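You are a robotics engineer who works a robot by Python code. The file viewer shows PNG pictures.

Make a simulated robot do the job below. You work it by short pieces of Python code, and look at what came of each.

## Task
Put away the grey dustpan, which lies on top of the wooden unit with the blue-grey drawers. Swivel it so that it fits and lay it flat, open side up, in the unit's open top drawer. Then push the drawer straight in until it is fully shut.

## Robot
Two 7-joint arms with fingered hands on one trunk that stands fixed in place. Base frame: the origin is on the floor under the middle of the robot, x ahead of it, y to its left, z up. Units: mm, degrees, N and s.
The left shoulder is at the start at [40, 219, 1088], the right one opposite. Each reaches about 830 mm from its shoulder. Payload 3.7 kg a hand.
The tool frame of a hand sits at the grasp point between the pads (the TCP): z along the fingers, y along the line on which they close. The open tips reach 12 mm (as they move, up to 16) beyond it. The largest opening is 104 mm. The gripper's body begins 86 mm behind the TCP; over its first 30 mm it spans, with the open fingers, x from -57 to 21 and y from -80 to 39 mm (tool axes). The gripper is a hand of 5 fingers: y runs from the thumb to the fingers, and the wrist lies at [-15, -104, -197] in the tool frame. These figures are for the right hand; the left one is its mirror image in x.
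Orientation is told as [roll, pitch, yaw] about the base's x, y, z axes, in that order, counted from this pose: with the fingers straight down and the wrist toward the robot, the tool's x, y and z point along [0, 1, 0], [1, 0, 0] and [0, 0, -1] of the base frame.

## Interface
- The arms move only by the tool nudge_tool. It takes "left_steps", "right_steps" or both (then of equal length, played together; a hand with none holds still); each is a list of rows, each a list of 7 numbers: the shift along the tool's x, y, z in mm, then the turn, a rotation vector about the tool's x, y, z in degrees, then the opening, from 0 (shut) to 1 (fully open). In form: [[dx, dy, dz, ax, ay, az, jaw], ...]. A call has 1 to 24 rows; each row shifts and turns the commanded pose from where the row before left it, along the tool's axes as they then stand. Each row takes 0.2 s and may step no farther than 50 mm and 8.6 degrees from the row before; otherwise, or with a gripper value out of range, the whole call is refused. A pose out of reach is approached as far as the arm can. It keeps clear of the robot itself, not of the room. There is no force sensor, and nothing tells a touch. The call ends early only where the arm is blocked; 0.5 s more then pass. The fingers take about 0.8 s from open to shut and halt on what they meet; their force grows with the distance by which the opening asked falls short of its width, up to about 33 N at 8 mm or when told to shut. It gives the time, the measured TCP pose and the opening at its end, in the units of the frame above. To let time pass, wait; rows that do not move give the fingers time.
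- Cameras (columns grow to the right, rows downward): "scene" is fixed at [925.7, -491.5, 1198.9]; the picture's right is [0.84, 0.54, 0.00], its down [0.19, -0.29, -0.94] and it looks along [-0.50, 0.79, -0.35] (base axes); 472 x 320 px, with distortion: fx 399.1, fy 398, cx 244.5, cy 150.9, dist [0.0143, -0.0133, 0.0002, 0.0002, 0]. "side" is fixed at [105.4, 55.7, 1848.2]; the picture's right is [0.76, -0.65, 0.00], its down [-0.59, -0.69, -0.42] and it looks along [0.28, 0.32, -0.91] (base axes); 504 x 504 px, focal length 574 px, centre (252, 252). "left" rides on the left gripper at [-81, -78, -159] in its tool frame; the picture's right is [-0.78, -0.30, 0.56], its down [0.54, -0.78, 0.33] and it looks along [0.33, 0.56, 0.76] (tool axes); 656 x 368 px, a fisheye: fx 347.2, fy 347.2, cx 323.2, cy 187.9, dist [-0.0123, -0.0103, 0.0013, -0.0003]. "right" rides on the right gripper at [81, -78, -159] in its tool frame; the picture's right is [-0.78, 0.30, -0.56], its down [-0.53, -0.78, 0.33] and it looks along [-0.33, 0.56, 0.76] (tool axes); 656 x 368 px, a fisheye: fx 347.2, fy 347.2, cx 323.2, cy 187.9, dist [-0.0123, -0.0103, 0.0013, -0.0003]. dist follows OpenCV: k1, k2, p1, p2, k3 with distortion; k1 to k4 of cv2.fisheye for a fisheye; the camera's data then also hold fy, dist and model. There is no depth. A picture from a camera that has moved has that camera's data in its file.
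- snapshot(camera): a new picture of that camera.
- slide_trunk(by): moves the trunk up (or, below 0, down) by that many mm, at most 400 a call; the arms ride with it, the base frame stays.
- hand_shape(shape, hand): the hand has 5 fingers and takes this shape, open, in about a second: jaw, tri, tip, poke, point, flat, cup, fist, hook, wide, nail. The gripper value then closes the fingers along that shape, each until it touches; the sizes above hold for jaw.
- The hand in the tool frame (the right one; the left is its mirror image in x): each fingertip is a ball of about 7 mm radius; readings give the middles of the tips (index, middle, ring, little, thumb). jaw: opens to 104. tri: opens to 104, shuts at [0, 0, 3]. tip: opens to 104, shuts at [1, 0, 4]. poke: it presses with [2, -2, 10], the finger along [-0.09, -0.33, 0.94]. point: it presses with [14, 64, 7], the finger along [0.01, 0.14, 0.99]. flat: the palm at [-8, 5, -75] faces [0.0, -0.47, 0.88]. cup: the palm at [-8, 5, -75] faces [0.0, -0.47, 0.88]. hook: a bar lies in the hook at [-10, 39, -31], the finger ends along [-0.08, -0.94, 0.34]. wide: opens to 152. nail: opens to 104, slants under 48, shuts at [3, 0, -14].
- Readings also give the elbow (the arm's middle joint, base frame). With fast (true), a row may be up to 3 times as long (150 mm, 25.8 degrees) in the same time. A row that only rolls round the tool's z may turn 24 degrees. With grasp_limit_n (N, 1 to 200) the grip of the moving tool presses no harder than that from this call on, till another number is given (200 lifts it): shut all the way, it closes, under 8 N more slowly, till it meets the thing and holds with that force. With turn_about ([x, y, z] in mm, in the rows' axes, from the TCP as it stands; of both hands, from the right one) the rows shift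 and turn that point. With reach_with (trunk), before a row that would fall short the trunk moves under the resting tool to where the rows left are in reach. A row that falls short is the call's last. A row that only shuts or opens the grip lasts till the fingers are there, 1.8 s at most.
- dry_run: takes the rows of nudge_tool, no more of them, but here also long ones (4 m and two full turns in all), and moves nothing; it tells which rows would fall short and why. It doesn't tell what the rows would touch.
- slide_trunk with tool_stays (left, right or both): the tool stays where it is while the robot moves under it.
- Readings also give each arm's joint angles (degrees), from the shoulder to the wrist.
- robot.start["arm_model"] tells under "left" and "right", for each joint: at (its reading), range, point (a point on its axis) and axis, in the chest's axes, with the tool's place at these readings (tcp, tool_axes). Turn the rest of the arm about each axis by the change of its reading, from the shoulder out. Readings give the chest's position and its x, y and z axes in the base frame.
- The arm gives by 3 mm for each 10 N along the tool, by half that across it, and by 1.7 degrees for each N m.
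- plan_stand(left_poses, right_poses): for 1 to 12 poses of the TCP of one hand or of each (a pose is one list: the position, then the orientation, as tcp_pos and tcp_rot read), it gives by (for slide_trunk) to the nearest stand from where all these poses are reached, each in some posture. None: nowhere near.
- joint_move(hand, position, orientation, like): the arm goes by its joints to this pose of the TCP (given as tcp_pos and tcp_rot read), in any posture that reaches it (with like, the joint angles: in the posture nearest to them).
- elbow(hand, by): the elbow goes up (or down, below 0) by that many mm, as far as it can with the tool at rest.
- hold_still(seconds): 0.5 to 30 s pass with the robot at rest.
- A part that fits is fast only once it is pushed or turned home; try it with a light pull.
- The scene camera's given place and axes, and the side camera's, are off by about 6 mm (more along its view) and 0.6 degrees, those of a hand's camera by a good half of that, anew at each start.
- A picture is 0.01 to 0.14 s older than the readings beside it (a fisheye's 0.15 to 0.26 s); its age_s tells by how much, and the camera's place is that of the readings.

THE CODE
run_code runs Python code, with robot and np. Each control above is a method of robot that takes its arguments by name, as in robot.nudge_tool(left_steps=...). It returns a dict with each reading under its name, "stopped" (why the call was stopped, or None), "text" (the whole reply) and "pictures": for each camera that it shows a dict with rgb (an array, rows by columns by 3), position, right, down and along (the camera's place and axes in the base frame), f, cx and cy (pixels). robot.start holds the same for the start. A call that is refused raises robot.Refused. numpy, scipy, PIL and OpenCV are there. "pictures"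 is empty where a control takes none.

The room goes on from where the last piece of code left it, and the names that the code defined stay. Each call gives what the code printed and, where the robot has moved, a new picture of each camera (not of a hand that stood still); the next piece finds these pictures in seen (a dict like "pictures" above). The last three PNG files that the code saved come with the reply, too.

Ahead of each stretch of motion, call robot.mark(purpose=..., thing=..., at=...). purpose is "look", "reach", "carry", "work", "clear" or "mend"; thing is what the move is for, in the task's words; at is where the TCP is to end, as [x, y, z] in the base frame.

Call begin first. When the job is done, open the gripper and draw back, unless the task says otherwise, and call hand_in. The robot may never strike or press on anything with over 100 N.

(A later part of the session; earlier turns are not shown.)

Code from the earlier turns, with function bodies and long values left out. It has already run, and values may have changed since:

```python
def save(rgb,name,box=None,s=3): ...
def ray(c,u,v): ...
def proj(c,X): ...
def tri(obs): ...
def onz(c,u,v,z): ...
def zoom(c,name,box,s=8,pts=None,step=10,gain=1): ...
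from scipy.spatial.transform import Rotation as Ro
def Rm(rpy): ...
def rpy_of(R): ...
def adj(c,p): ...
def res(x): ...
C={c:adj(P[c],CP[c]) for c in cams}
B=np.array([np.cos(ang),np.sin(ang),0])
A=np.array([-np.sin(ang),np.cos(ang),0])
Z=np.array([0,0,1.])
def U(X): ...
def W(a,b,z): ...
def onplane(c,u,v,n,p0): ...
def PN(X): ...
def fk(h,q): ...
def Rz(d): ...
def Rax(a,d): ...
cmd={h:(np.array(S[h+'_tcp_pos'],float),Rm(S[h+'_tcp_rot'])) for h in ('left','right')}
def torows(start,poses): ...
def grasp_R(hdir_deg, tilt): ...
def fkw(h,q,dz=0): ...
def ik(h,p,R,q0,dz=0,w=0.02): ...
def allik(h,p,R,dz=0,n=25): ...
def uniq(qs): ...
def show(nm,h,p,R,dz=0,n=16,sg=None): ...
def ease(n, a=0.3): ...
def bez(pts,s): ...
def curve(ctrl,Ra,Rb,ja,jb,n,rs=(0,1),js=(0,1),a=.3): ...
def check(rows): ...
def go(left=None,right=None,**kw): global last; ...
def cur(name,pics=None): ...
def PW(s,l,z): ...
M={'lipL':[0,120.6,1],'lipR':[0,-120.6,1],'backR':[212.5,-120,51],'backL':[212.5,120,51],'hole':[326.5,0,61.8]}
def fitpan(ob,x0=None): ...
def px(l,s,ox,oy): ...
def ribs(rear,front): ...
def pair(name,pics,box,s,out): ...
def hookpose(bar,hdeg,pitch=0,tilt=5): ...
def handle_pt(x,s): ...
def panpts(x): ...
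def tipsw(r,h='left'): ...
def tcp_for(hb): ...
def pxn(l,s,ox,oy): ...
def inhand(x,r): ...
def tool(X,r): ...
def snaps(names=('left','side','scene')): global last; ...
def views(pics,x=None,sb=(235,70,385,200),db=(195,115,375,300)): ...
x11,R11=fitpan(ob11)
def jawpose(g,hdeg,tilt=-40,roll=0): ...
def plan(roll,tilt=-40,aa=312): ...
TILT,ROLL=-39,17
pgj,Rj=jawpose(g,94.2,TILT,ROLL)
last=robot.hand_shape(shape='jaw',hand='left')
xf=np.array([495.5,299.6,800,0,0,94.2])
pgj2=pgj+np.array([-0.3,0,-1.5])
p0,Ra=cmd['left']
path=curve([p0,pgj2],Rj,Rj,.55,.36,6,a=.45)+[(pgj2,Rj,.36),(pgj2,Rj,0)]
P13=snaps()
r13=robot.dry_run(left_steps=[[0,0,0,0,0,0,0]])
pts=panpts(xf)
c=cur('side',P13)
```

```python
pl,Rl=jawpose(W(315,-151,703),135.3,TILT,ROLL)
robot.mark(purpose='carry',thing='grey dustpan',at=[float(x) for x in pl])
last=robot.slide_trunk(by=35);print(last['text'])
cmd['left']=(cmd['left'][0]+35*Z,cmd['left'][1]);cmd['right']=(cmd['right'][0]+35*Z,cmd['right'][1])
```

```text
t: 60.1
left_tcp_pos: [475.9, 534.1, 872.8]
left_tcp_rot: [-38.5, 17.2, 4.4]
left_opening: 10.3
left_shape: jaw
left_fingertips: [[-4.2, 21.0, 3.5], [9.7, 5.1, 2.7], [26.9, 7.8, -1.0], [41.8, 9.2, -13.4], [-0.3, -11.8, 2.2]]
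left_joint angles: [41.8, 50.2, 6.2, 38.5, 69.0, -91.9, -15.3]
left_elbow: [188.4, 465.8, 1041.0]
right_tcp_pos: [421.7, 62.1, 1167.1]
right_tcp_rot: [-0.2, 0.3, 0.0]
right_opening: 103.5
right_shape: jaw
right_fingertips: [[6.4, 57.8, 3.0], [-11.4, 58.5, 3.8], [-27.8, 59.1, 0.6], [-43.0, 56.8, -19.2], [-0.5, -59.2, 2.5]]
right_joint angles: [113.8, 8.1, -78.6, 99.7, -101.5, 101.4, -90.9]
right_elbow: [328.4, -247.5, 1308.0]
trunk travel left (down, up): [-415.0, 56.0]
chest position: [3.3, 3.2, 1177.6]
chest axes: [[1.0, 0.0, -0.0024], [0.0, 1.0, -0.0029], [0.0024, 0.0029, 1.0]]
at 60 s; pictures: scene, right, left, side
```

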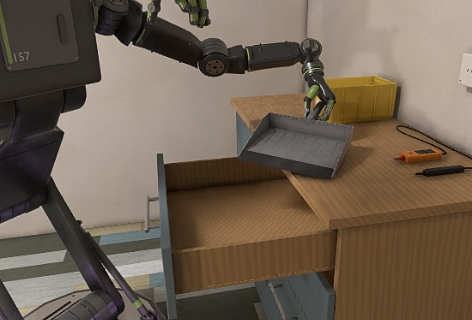

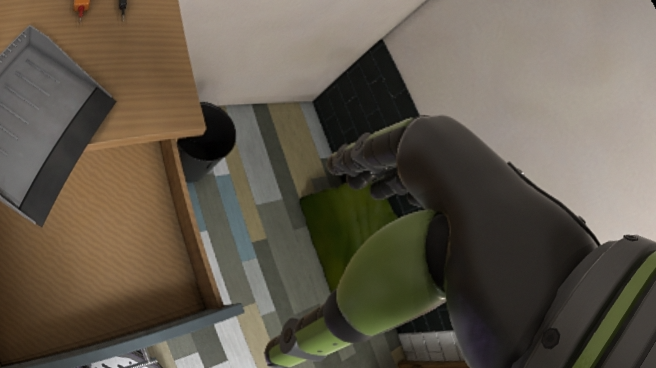

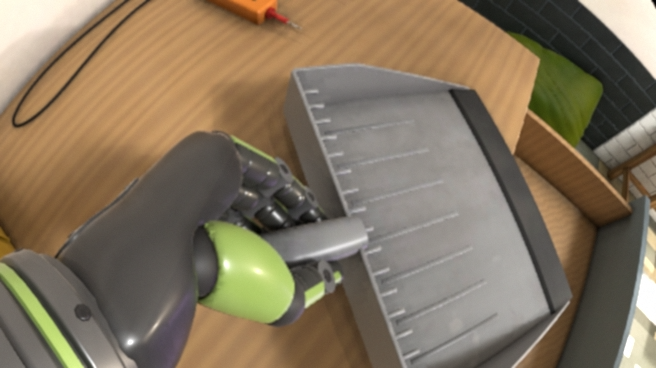

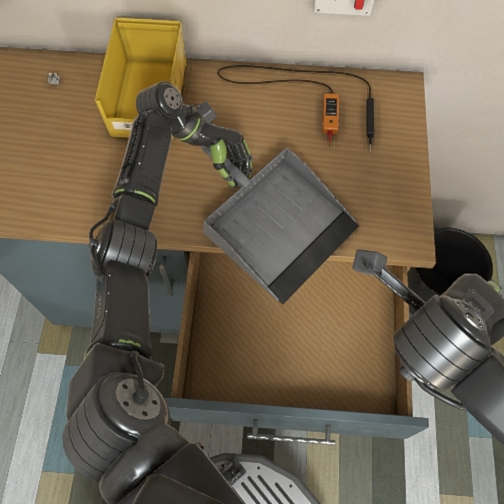

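```python
r14=last
P14=snaps(('left','side','scene','right'))
views(P14,None,(225,60,375,190),(190,130,370,315))
```

```text
at 63 s; pictures: a.png, b.png, c.png
```

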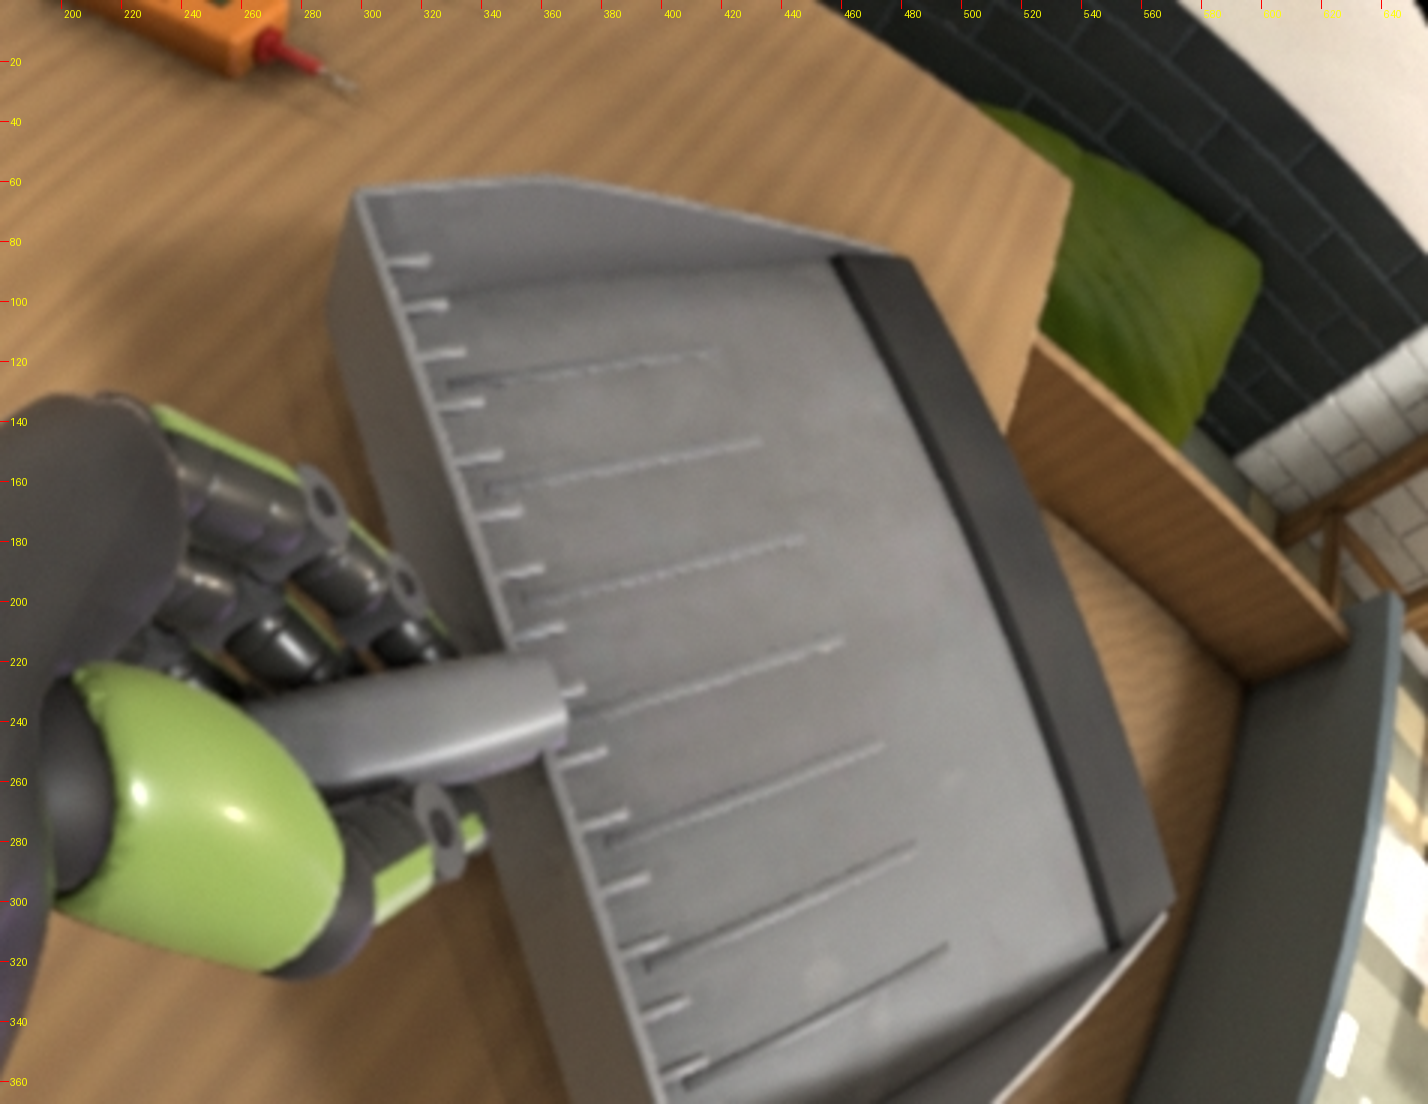

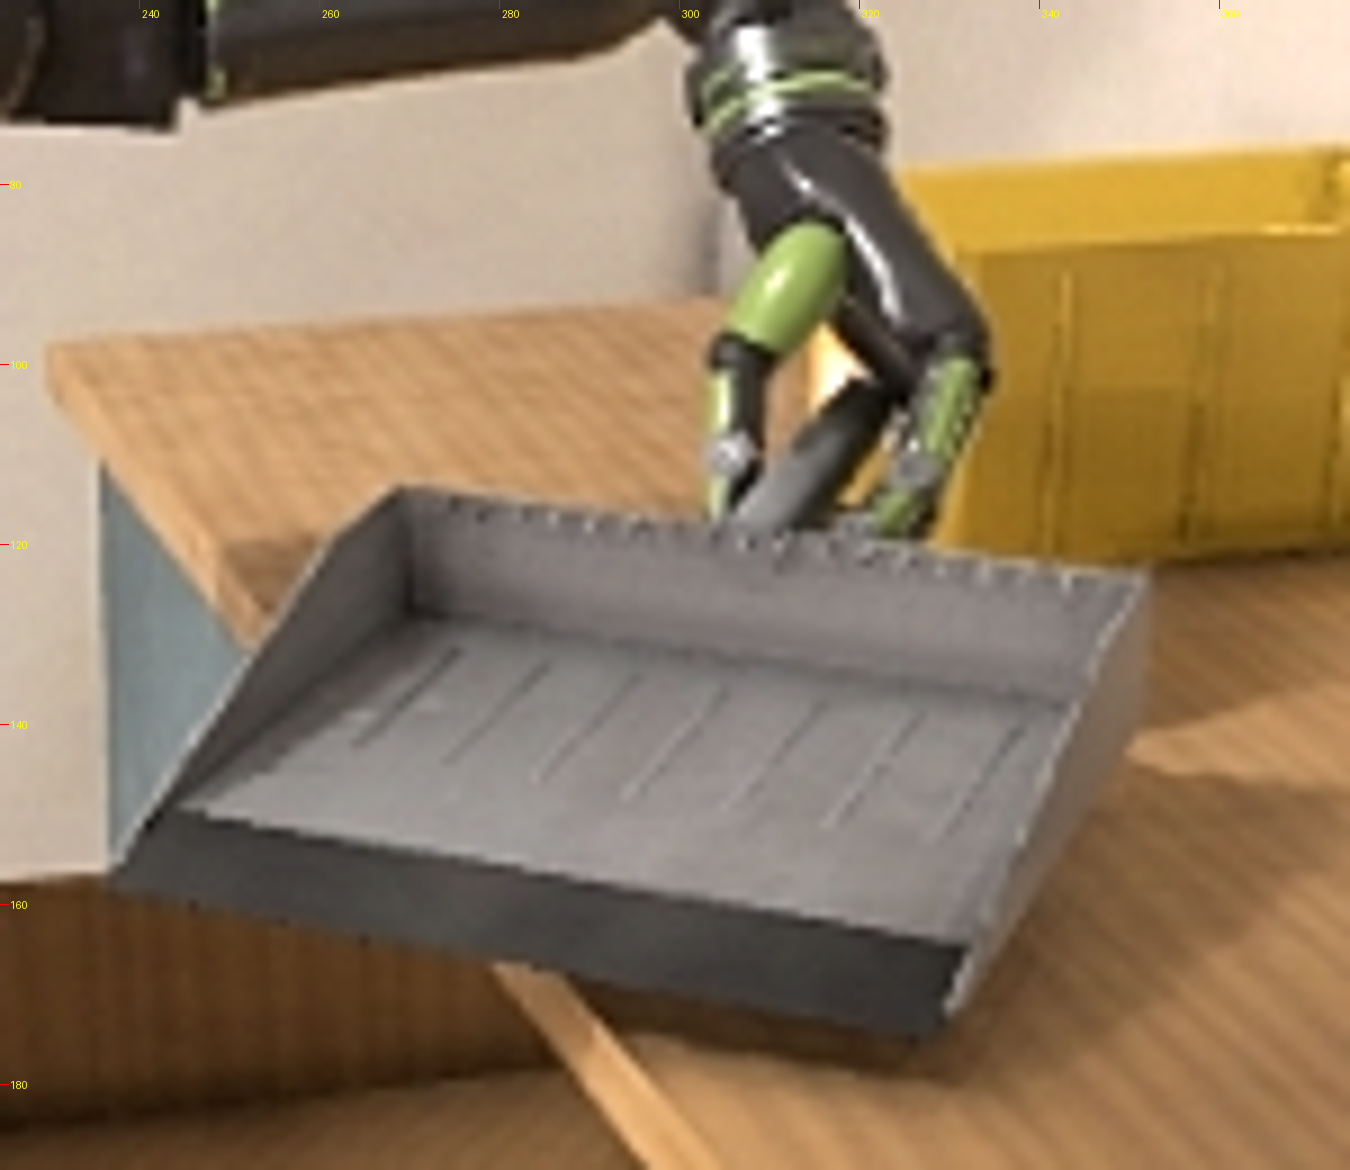

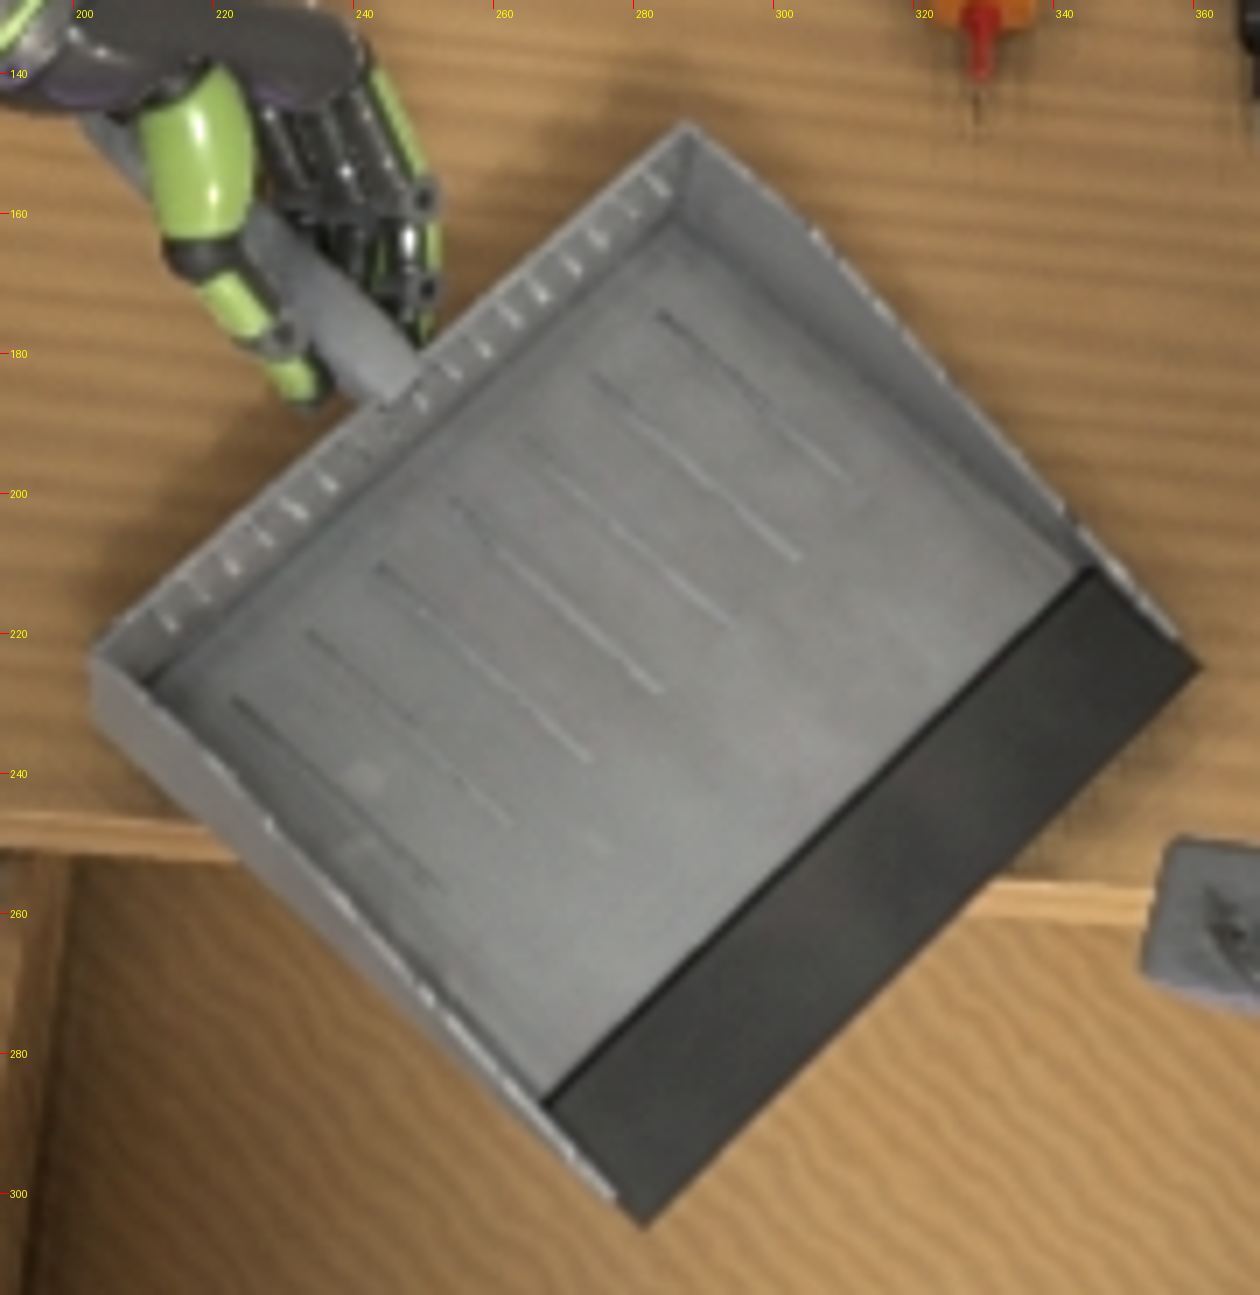

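```python
dl=ribs([None]*7,pxn([(712,353),(761,440),(804,539),(843,641),(884,743),(917,845),(948,944)],3,180,0))
dl['backR'],dl['lipR'],dl['lipL']=px([(356,189),(909,258),(1177,903)],3,180,0)
ds=dict(zip(('lipL','lipR','backR','backL'),px([(642,1231),(1205,666),(688,118),(89,658)],7,190,130)))
dc=dict(zip(('lipL','lipR','backR','backL'),px([(102,886),(935,1040),(1152,570),(398,485)],9,225,60)))
ob=[(cur('left',P14),dl),(cur('side',P14),ds),(cur('scene',P14),dc)]
x14,R14=fitpan(ob,x11);fitpan(ob[:1],x11);x14f,R14f=fitpan(ob[1:],x11)
inhand(x14,r14)
```

```text
pose [503.4 303.2 818.3   0.   -4.6  96. ] rms 1.04
   lipL [ 305.9 -122.8  819.4]
   lipR [153.2  63.9 819.2]
   backL [466.3   9.2 886.4]
   backR [314.4 195.  886.2]
   hole [477.7 173.5 906.3]
pose [503.5 303.9 819.    0.   -4.7  96.2] rms 1.18
   lipL [ 306.1 -122.5  820. ]
   lipR [154.1  64.8 820. ]
   backL [466.9   8.8 887.4]
   backR [315.7 195.2 887.4]
   hole [478.8 173.  907.6]
pose [503.2 303.3 817.5  -0.6  -4.5  95.6] rms 0.48
   lipL [ 306.9 -122.2  817.3]
   lipR [152.7  63.2 819.7]
   backL [466.9  10.7 883.7]
   backR [313.4 195.2 886.2]
   hole [477.  174.9 904.6]
tips in pan [[230.0, -17.0, 30.0], [241.0, 1.0, 26.0], [256.0, -0.0, 16.0], [276.0, -2.0, 15.0], [235.0, 15.0, 38.0]]
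handle axis in tool [[-22.3, 1.3, 6.9], [-5.6, -0.7, -11.7], [11.2, -2.7, -30.3], [24.6, -4.3, -45.1], [38.1, -5.9, -60.0], [51.5, -7.5, -74.9]]
at 63 s; pictures: none, as the robot has not moved
```

```python
def rel(x,r):
    Rp_=Ro.from_euler('xyz',x[3:],degrees=True).as_matrix();T=np.array(r['left_tcp_pos']);R=Rm(r['left_tcp_rot'])
    return R.T@(x[:3]-T),R.T@Rp_
def hand_for(lip,yaw,pitch,relp,roll=0):
    Rp_=Ro.from_euler('xyz',[roll,pitch,yaw],degrees=True).as_matrix()
    R=Rp_@relp[1].T
    return lip-R@relp[0],R
RL=rel(x14,r14)
po,Rov=hand_for(W(88,-151,822),135.3,-3.5,RL)
pl,Rl=hand_for(W(88,-151,656),135.3,-3.5,RL)
p0,Ra=cmd['left']
path=curve([p0,(p0+po)/2+14*Z,po],Ra,Rov,0,0,13,a=.35)
for p,R,j in path:
    o=p+R@RL[0];Q=R@RL[1];print(U(p),[U(o+Q@np.array(M[k])).round(0).tolist() for k in ('lipL','lipR')])
print(check(torows(cmd['left'],path)),rpy_of(Rov))
d=robot.dry_run(left_steps=torows(cmd['left'],path+[(pl,Rl,0),(pl+100*Z,Rl,.5)]));print(d['text'])
if 'every row is in reach' in d['text']:
    robot.mark(purpose='carry',thing='grey dustpan',at=[float(x) for x in pl])
    go(left=path)
```

```text
[409.2 109.4 873.4] [[300.0, -128.0, 822.0], [150.0, 61.0, 822.0]]
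[404.7  95.8 874.6] [[288.0, -137.0, 823.0], [144.0, 56.0, 824.0]]
[397.7  74.9 876.3] [[268.0, -152.0, 825.0], [135.0, 49.0, 825.0]]
[389.1  49.1 877.8] [[245.0, -169.0, 827.0], [125.0, 41.0, 827.0]]
[380.   21.4 878.9] [[221.0, -186.0, 828.0], [116.0, 32.0, 829.0]]
[370.8  -6.2 879.4] [[197.0, -201.0, 829.0], [108.0, 23.0, 829.0]]
[361.6 -33.8 879.3] [[175.0, -216.0, 829.0], [102.0, 13.0, 830.0]]
[352.4 -61.5 878.6] [[153.0, -230.0, 829.0], [96.0, 4.0, 829.0]]
[343.2 -89.1 877.3] [[132.0, -244.0, 828.0], [92.0, -6.0, 828.0]]
[ 334.6 -114.9  875.5] [[114.0, -255.0, 826.0], [90.0, -15.0, 826.0]]
[ 327.7 -135.8  873.7] [[100.0, -264.0, 825.0], [89.0, -23.0, 825.0]]
[ 323.2 -149.4  872.4] [[91.0, -270.0, 823.0], [88.0, -29.0, 823.0]]
[ 321.6 -154.2  871.9] [[88.0, -272.0, 823.0], [88.0, -30.0, 823.0]]
(13, np.float64(29.1), np.float64(4.0)) [-39.7  17.1  43.3]
every row is in reach
left fingertips at the last pose, as now bent (base frame): [[370.0, 287.0, 802.0], [348.0, 285.0, 796.0], [338.0, 296.0, 788.0], [325.0, 312.0, 788.0], [344.0, 271.0, 809.0]]
t: 68.9
left_tcp_pos: [349.8, 279.2, 873.1]
left_tcp_rot: [-39.9, 17.5, 43.0]
left_opening: 10.0
left_shape: jaw
left_fingertips: [[-2.2, 20.9, 3.0], [11.1, 5.9, 4.5], [26.9, 7.8, -1.0], [42.4, 6.9, -13.2], [-0.2, -10.9, 1.9]]
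left_joint angles: [-18.6, 18.5, 23.7, 139.2, 36.1, -85.0, 63.3]
left_elbow: [-39.6, 329.3, 888.1]
right_tcp_pos: [421.7, 61.9, 1167.5]
right_tcp_rot: [-0.1, 0.2, 0.0]
right_opening: 103.5
right_shape: jaw
right_fingertips: [[6.4, 57.8, 3.0], [-11.4, 58.5, 3.8], [-27.8, 59.1, 0.6], [-43.0, 56.8, -19.2], [-0.5, -59.2, 2.5]]
right_joint angles: [113.8, 7.8, -78.7, 99.1, -101.6, 101.3, -91.1]
right_elbow: [327.3, -243.6, 1307.8]
left joints allow a turn about the tool's z of: [240.0, -90.0]
trunk travel left (down, up): [-415.0, 56.0]
chest position: [1.0, 1.5, 1175.7]
chest axes: [[1.0, 0.0, -0.0011], [0.0, 1.0, -0.0014], [0.0011, 0.0014, 1.0]]
left err [-0.5  0.   1.2] [-0.4  0.1 -0.3]
at 69 s; pictures: scene, left, side
```

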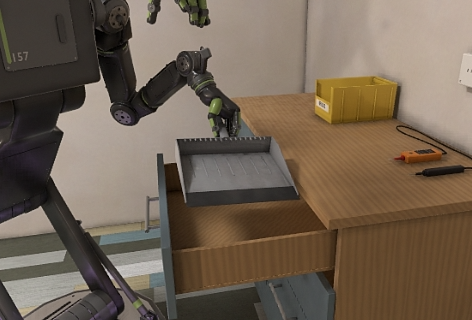

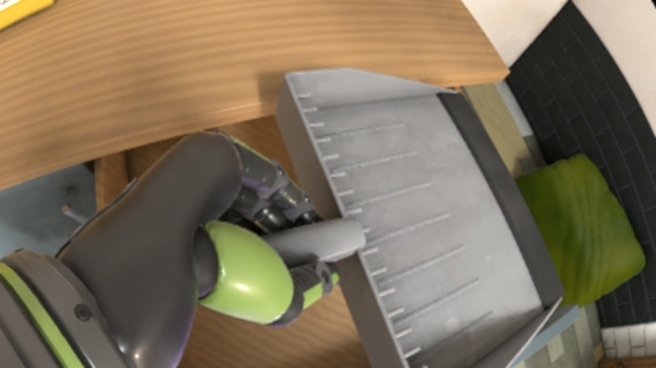

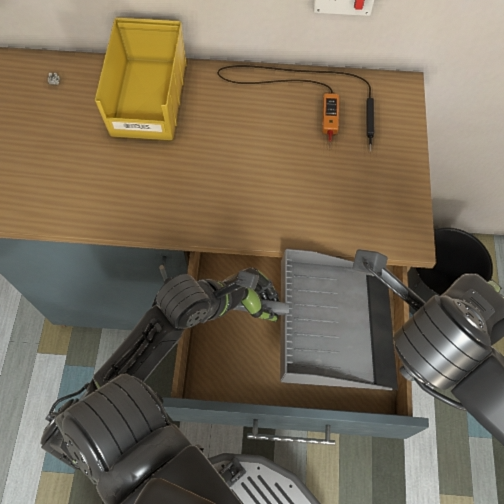

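```python
P15=dict(seen);r15=last
views(P15,None,(160,100,310,230),(240,230,420,415))
```

```text
at 69 s; pictures: a.png, b.png, c.png
```

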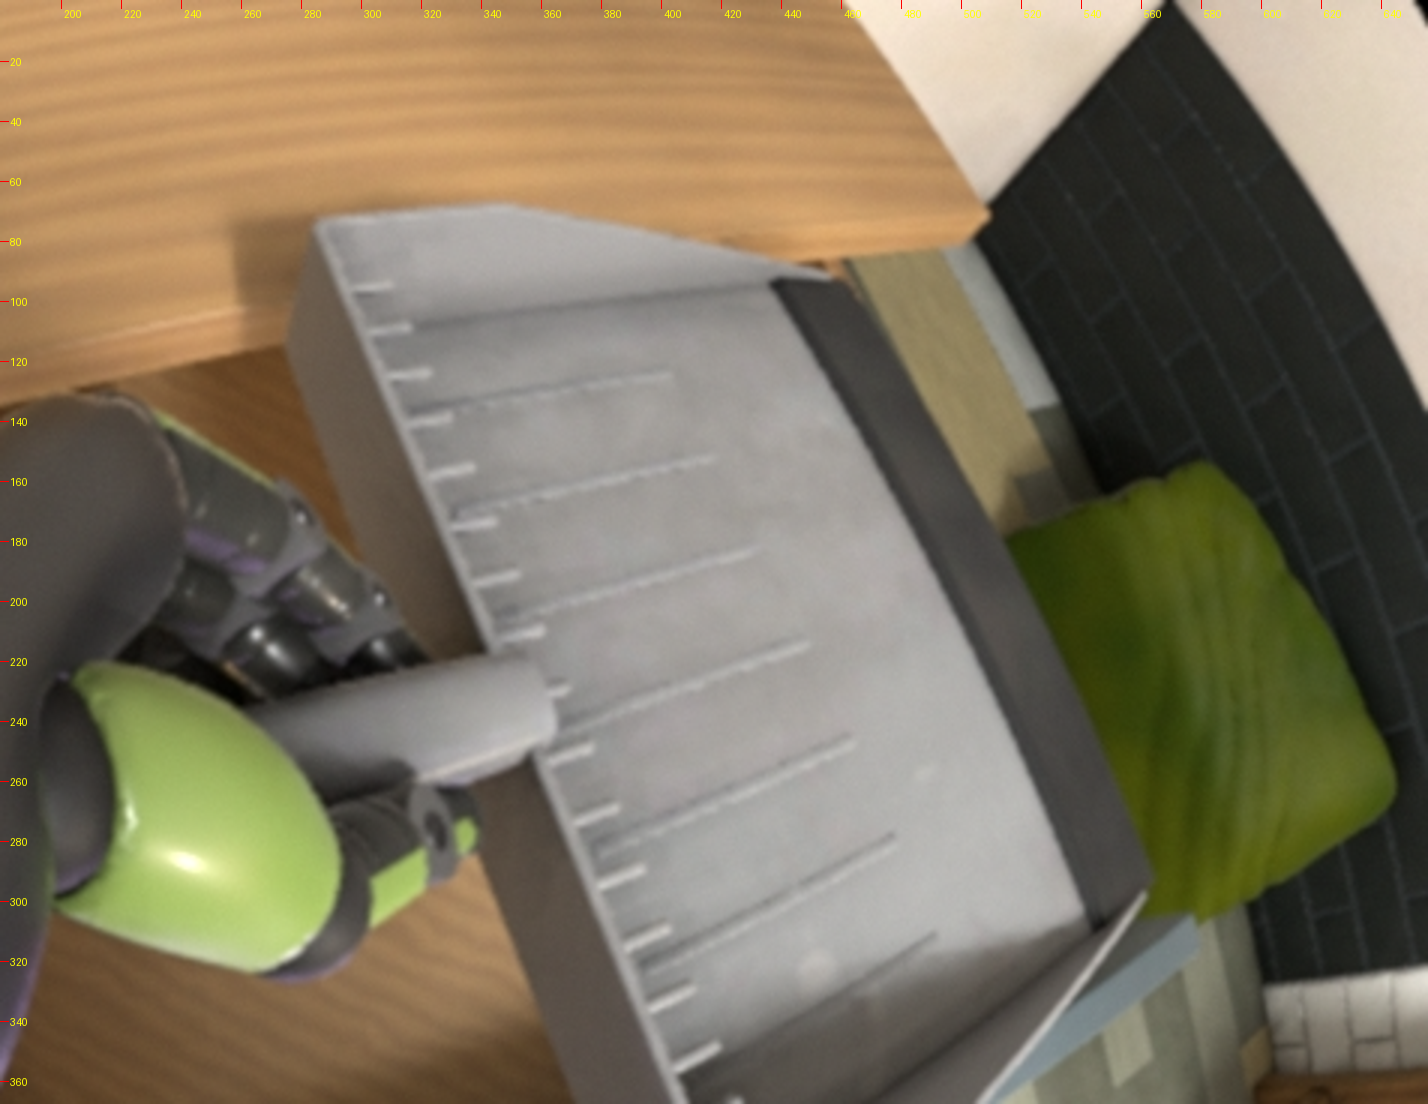

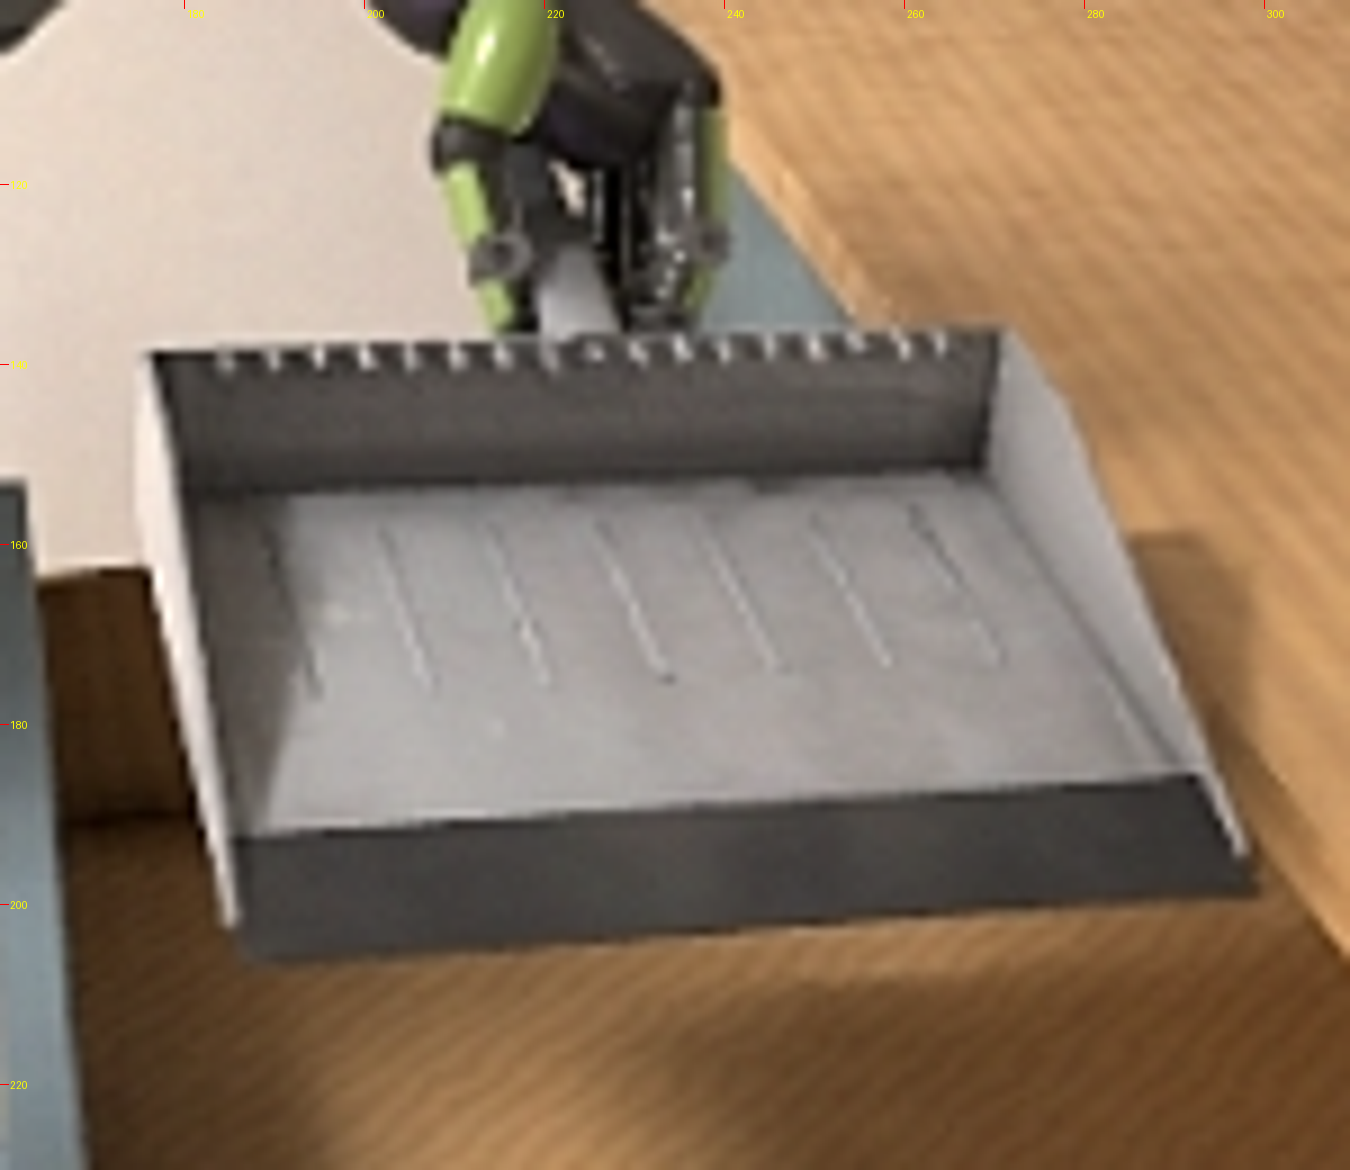

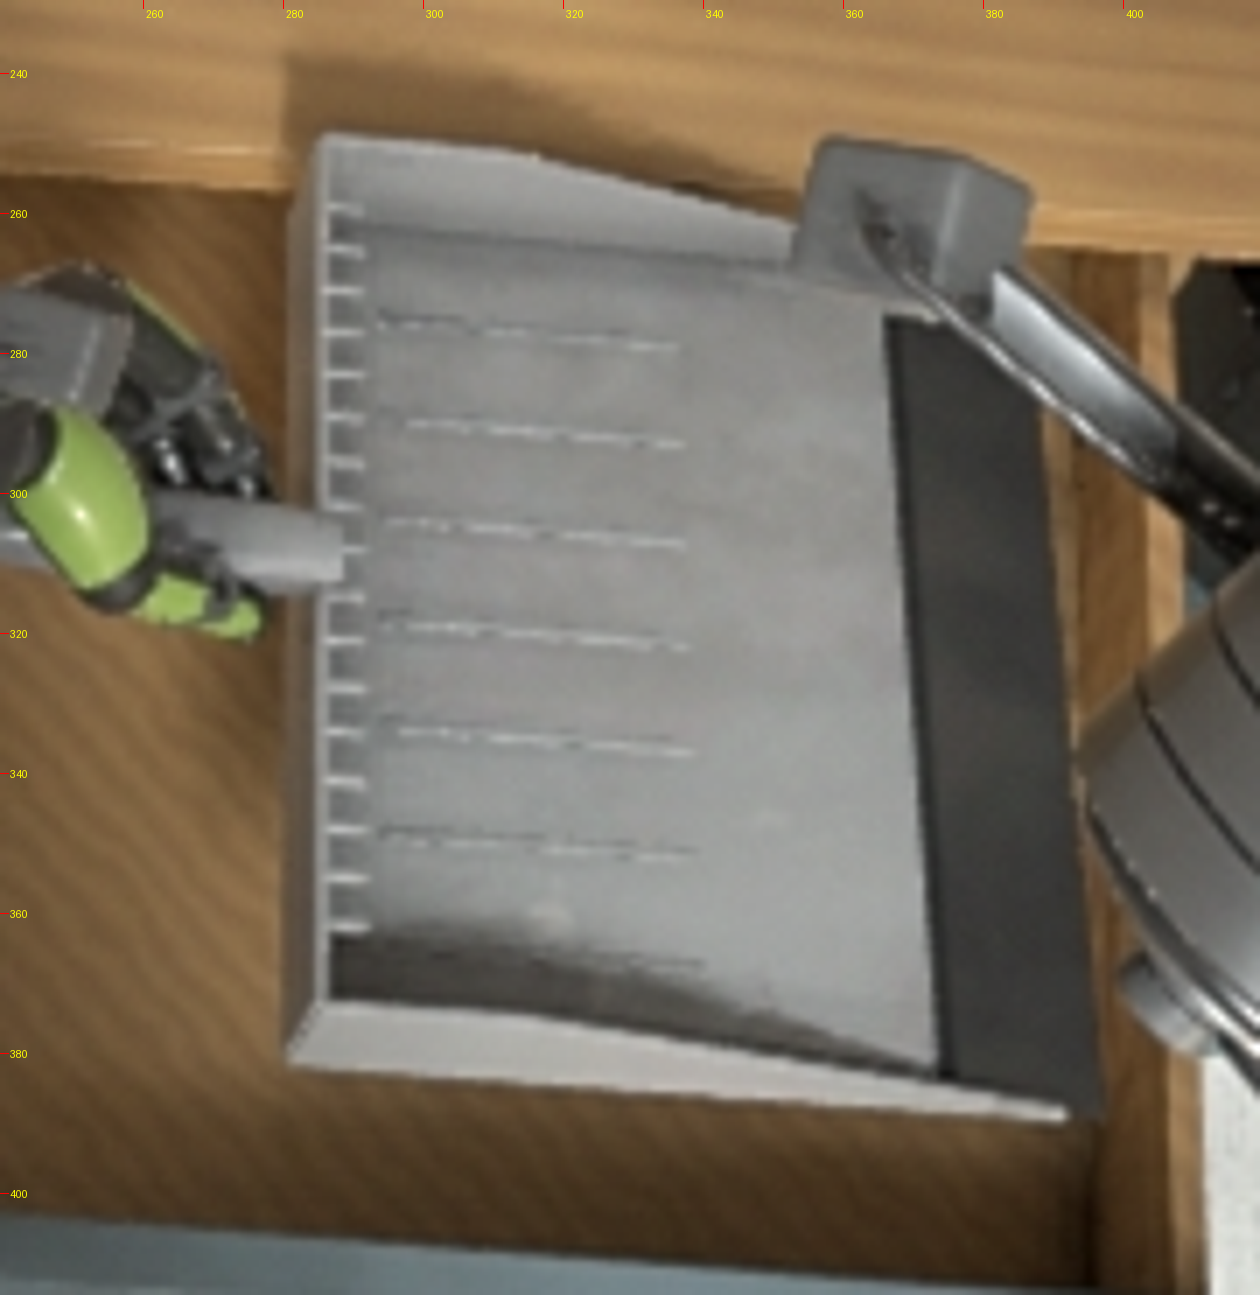

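```python
dl=ribs([None]*7,pxn([(673,374),(716,458),(762,548),(808,643),(854,739),(897,838),(938,936)],3,180,0))
dl['backR'],dl['lipR'],dl['lipL']=px([(316,221),(843,279),(1153,882)],3,180,0)
ds=dict(zip(('lipL','backR','backL'),px([(1104,1118),(319,133),(317,1006)],7,240,230)))
dc=dict(zip(('lipL','lipR','backR','backL'),px([(243,967),(1263,892),(1010,327),(140,351)],9,160,100)))
ob=[(cur('left',P15),dl),(cur('side',P15),ds),(cur('scene',P15),dc)]
x15,R15=fitpan(ob,np.r_[W(88,-151,815),0,-5,135.3]);inhand(x15,r15)
RL=rel(x15,r15)
p0,Ra=cmd['left']
dyaw=135.3-x15[5]
Rl=Rz(dyaw)@Ra
gt=RL[0]+RL[1]@np.array([241,0,47.6])      # grip point on the handle, tool frame
pl=W(95+241,-152,654+47.6)-Rl@gt
print('dyaw',dyaw,'grip in tool',gt,'from',U(p0),'to',U(pl))
mid=pl.copy();mid[2]=p0[2]-15
path=curve([p0,mid,pl+70*Z,pl],Ra,Rl,0,0,12,rs=(0,.3),a=.42)
for p,R,j in path:
    o=p+R@RL[0];Q=R@RL[1];print([U(o+Q@np.array(M[k])).round(0).tolist() for k in ('lipL','lipR','backL','backR')])
print(check(torows(cmd['left'],path)))
if abs(dyaw)<8 and np.linalg.norm((pl-p0)[:2])<30:
    robot.mark(purpose='carry',thing='grey dustpan',at=[float(x) for x in pl])
    go(left=path)
```

```text
pose [517.5 124.7 804.    4.3  -7.2 137.5] rms 1.22
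   lipL [  88.2 -266.4  814. ]
   lipR [ 99.7 -26.1 796. ]
   backL [ 292.8 -269.8  890.1]
   backR [304.2 -30.8 872.2]
   hole [ 410.2 -153.7  906.1]
tips in pan [[229.0, -17.0, 35.0], [239.0, -1.0, 28.0], [254.0, -3.0, 20.0], [273.0, -4.0, 17.0], [235.0, 13.0, 41.0]]
handle axis in tool [[-17.8, 3.5, 10.1], [-2.1, 0.2, -9.3], [13.5, -3.1, -28.6], [26.0, -5.8, -44.1], [38.6, -8.5, -59.6], [51.1, -11.2, -75.1]]
dyaw -2.1848834471987573 grip in tool [ -1.5   0.1 -10. ] from [ 321.6 -154.2  871.9] to [ 330.9 -155.   693.3]
[[89.0, -265.0, 808.0], [101.0, -25.0, 792.0], [294.0, -270.0, 885.0], [305.0, -31.0, 869.0]]
[[92.0, -267.0, 799.0], [103.0, -27.0, 782.0], [297.0, -270.0, 876.0], [307.0, -31.0, 859.0]]
[[95.0, -270.0, 784.0], [103.0, -29.0, 768.0], [300.0, -271.0, 861.0], [308.0, -31.0, 844.0]]
[[99.0, -273.0, 765.0], [103.0, -32.0, 749.0], [303.0, -271.0, 842.0], [307.0, -32.0, 825.0]]
[[100.0, -274.0, 744.0], [103.0, -34.0, 727.0], [304.0, -271.0, 821.0], [308.0, -32.0, 804.0]]
[[101.0, -274.0, 722.0], [104.0, -34.0, 706.0], [305.0, -271.0, 799.0], [308.0, -32.0, 783.0]]
[[101.0, -274.0, 701.0], [104.0, -34.0, 685.0], [305.0, -271.0, 778.0], [309.0, -32.0, 761.0]]
[[101.0, -274.0, 680.0], [105.0, -34.0, 663.0], [306.0, -271.0, 757.0], [309.0, -32.0, 740.0]]
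[[101.0, -274.0, 661.0], [105.0, -34.0, 644.0], [306.0, -271.0, 738.0], [309.0, -32.0, 721.0]]
[[101.0, -274.0, 646.0], [105.0, -34.0, 629.0], [306.0, -271.0, 722.0], [309.0, -32.0, 706.0]]
[[101.0, -274.0, 636.0], [105.0, -34.0, 620.0], [306.0, -271.0, 713.0], [309.0, -32.0, 696.0]]
[[101.0, -274.0, 633.0], [105.0, -34.0, 616.0], [306.0, -271.0, 709.0], [309.0, -32.0, 693.0]]
(12, np.float64(21.5), np.float64(0.8))
t: 72.6
left_tcp_pos: [342.3, 285.7, 693.7]
left_tcp_rot: [-39.9, 17.2, 41.3]
left_opening: 9.1
left_shape: jaw
left_fingertips: [[-10.5, 19.2, 2.5], [10.7, 3.9, 2.5], [26.9, 7.8, -1.0], [42.8, 8.7, -13.3], [-1.4, -11.3, 2.9]]
left_joint angles: [-26.5, 14.0, 14.8, 110.2, 35.5, -49.6, 45.1]
left_elbow: [-81.0, 301.7, 895.4]
right_tcp_pos: [421.5, 61.9, 1167.5]
right_tcp_rot: [-0.1, 0.2, 0.0]
right_opening: 103.5
right_shape: jaw
right_fingertips: [[6.4, 57.8, 3.0], [-11.4, 58.5, 3.8], [-27.8, 59.1, 0.6], [-43.0, 56.8, -19.2], [-0.5, -59.2, 2.5]]
right_joint angles: [113.7, 7.8, -78.8, 99.2, -101.6, 101.2, -91.0]
right_elbow: [330.7, -244.7, 1306.2]
left joints allow a turn about the tool's z of: [30.0, -80.0]
trunk travel left (down, up): [-415.0, 56.0]
chest position: [1.1, 1.6, 1177.5]
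chest axes: [[1.0, 0.0, -0.001], [0.0, 1.0, -0.0014], [0.001, 0.0014, 1.0]]
left err [-0.8  0.5  0.4] [-0.2 -0.1  0.2]
at 73 s; pictures: scene, left, side
```

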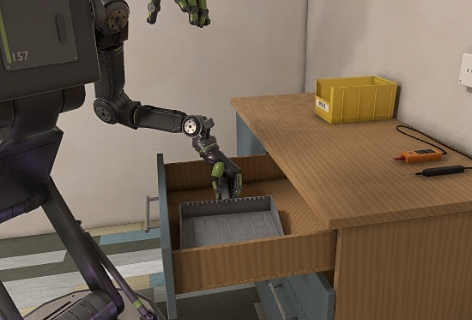

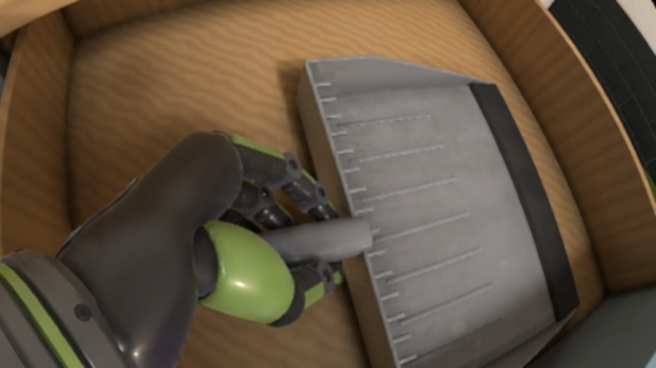

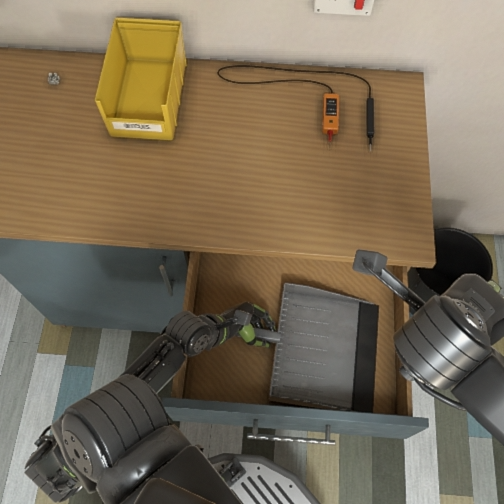

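```python
P16=dict(seen);r16=last
views(P16,None,(160,130,310,260),(235,255,415,440))
for uv in ((327.3,294.5),(334.3,292.3),(326.3,319)): print('lower front',U(onplane(C['scene'],*uv,A,W(23.5,0,0))))
print('top front bottom',U(onplane(C['side'],404,438.3,A,W(23.5,0,0))),U(onplane(C['side'],404,438.3,B,W(0,-320,0))))
for uv in ((337.5,229),(341,228.5)): print('carcass edge',U(onplane(C['scene'],*uv,A,W(22,0,0))))
```

```text
lower front [ 23.5  19.2 595.2]
lower front [ 23.5  35.3 598. ]
lower front [ 23.5  21.4 526.9]
top front bottom [  23.5 -318.8  583.8] [  25.7 -320.   592.6]
carcass edge [ 22.   29.6 759.4]
carcass edge [ 22.   37.2 759.4]
at 73 s; pictures: a.png, b.png, c.png
```

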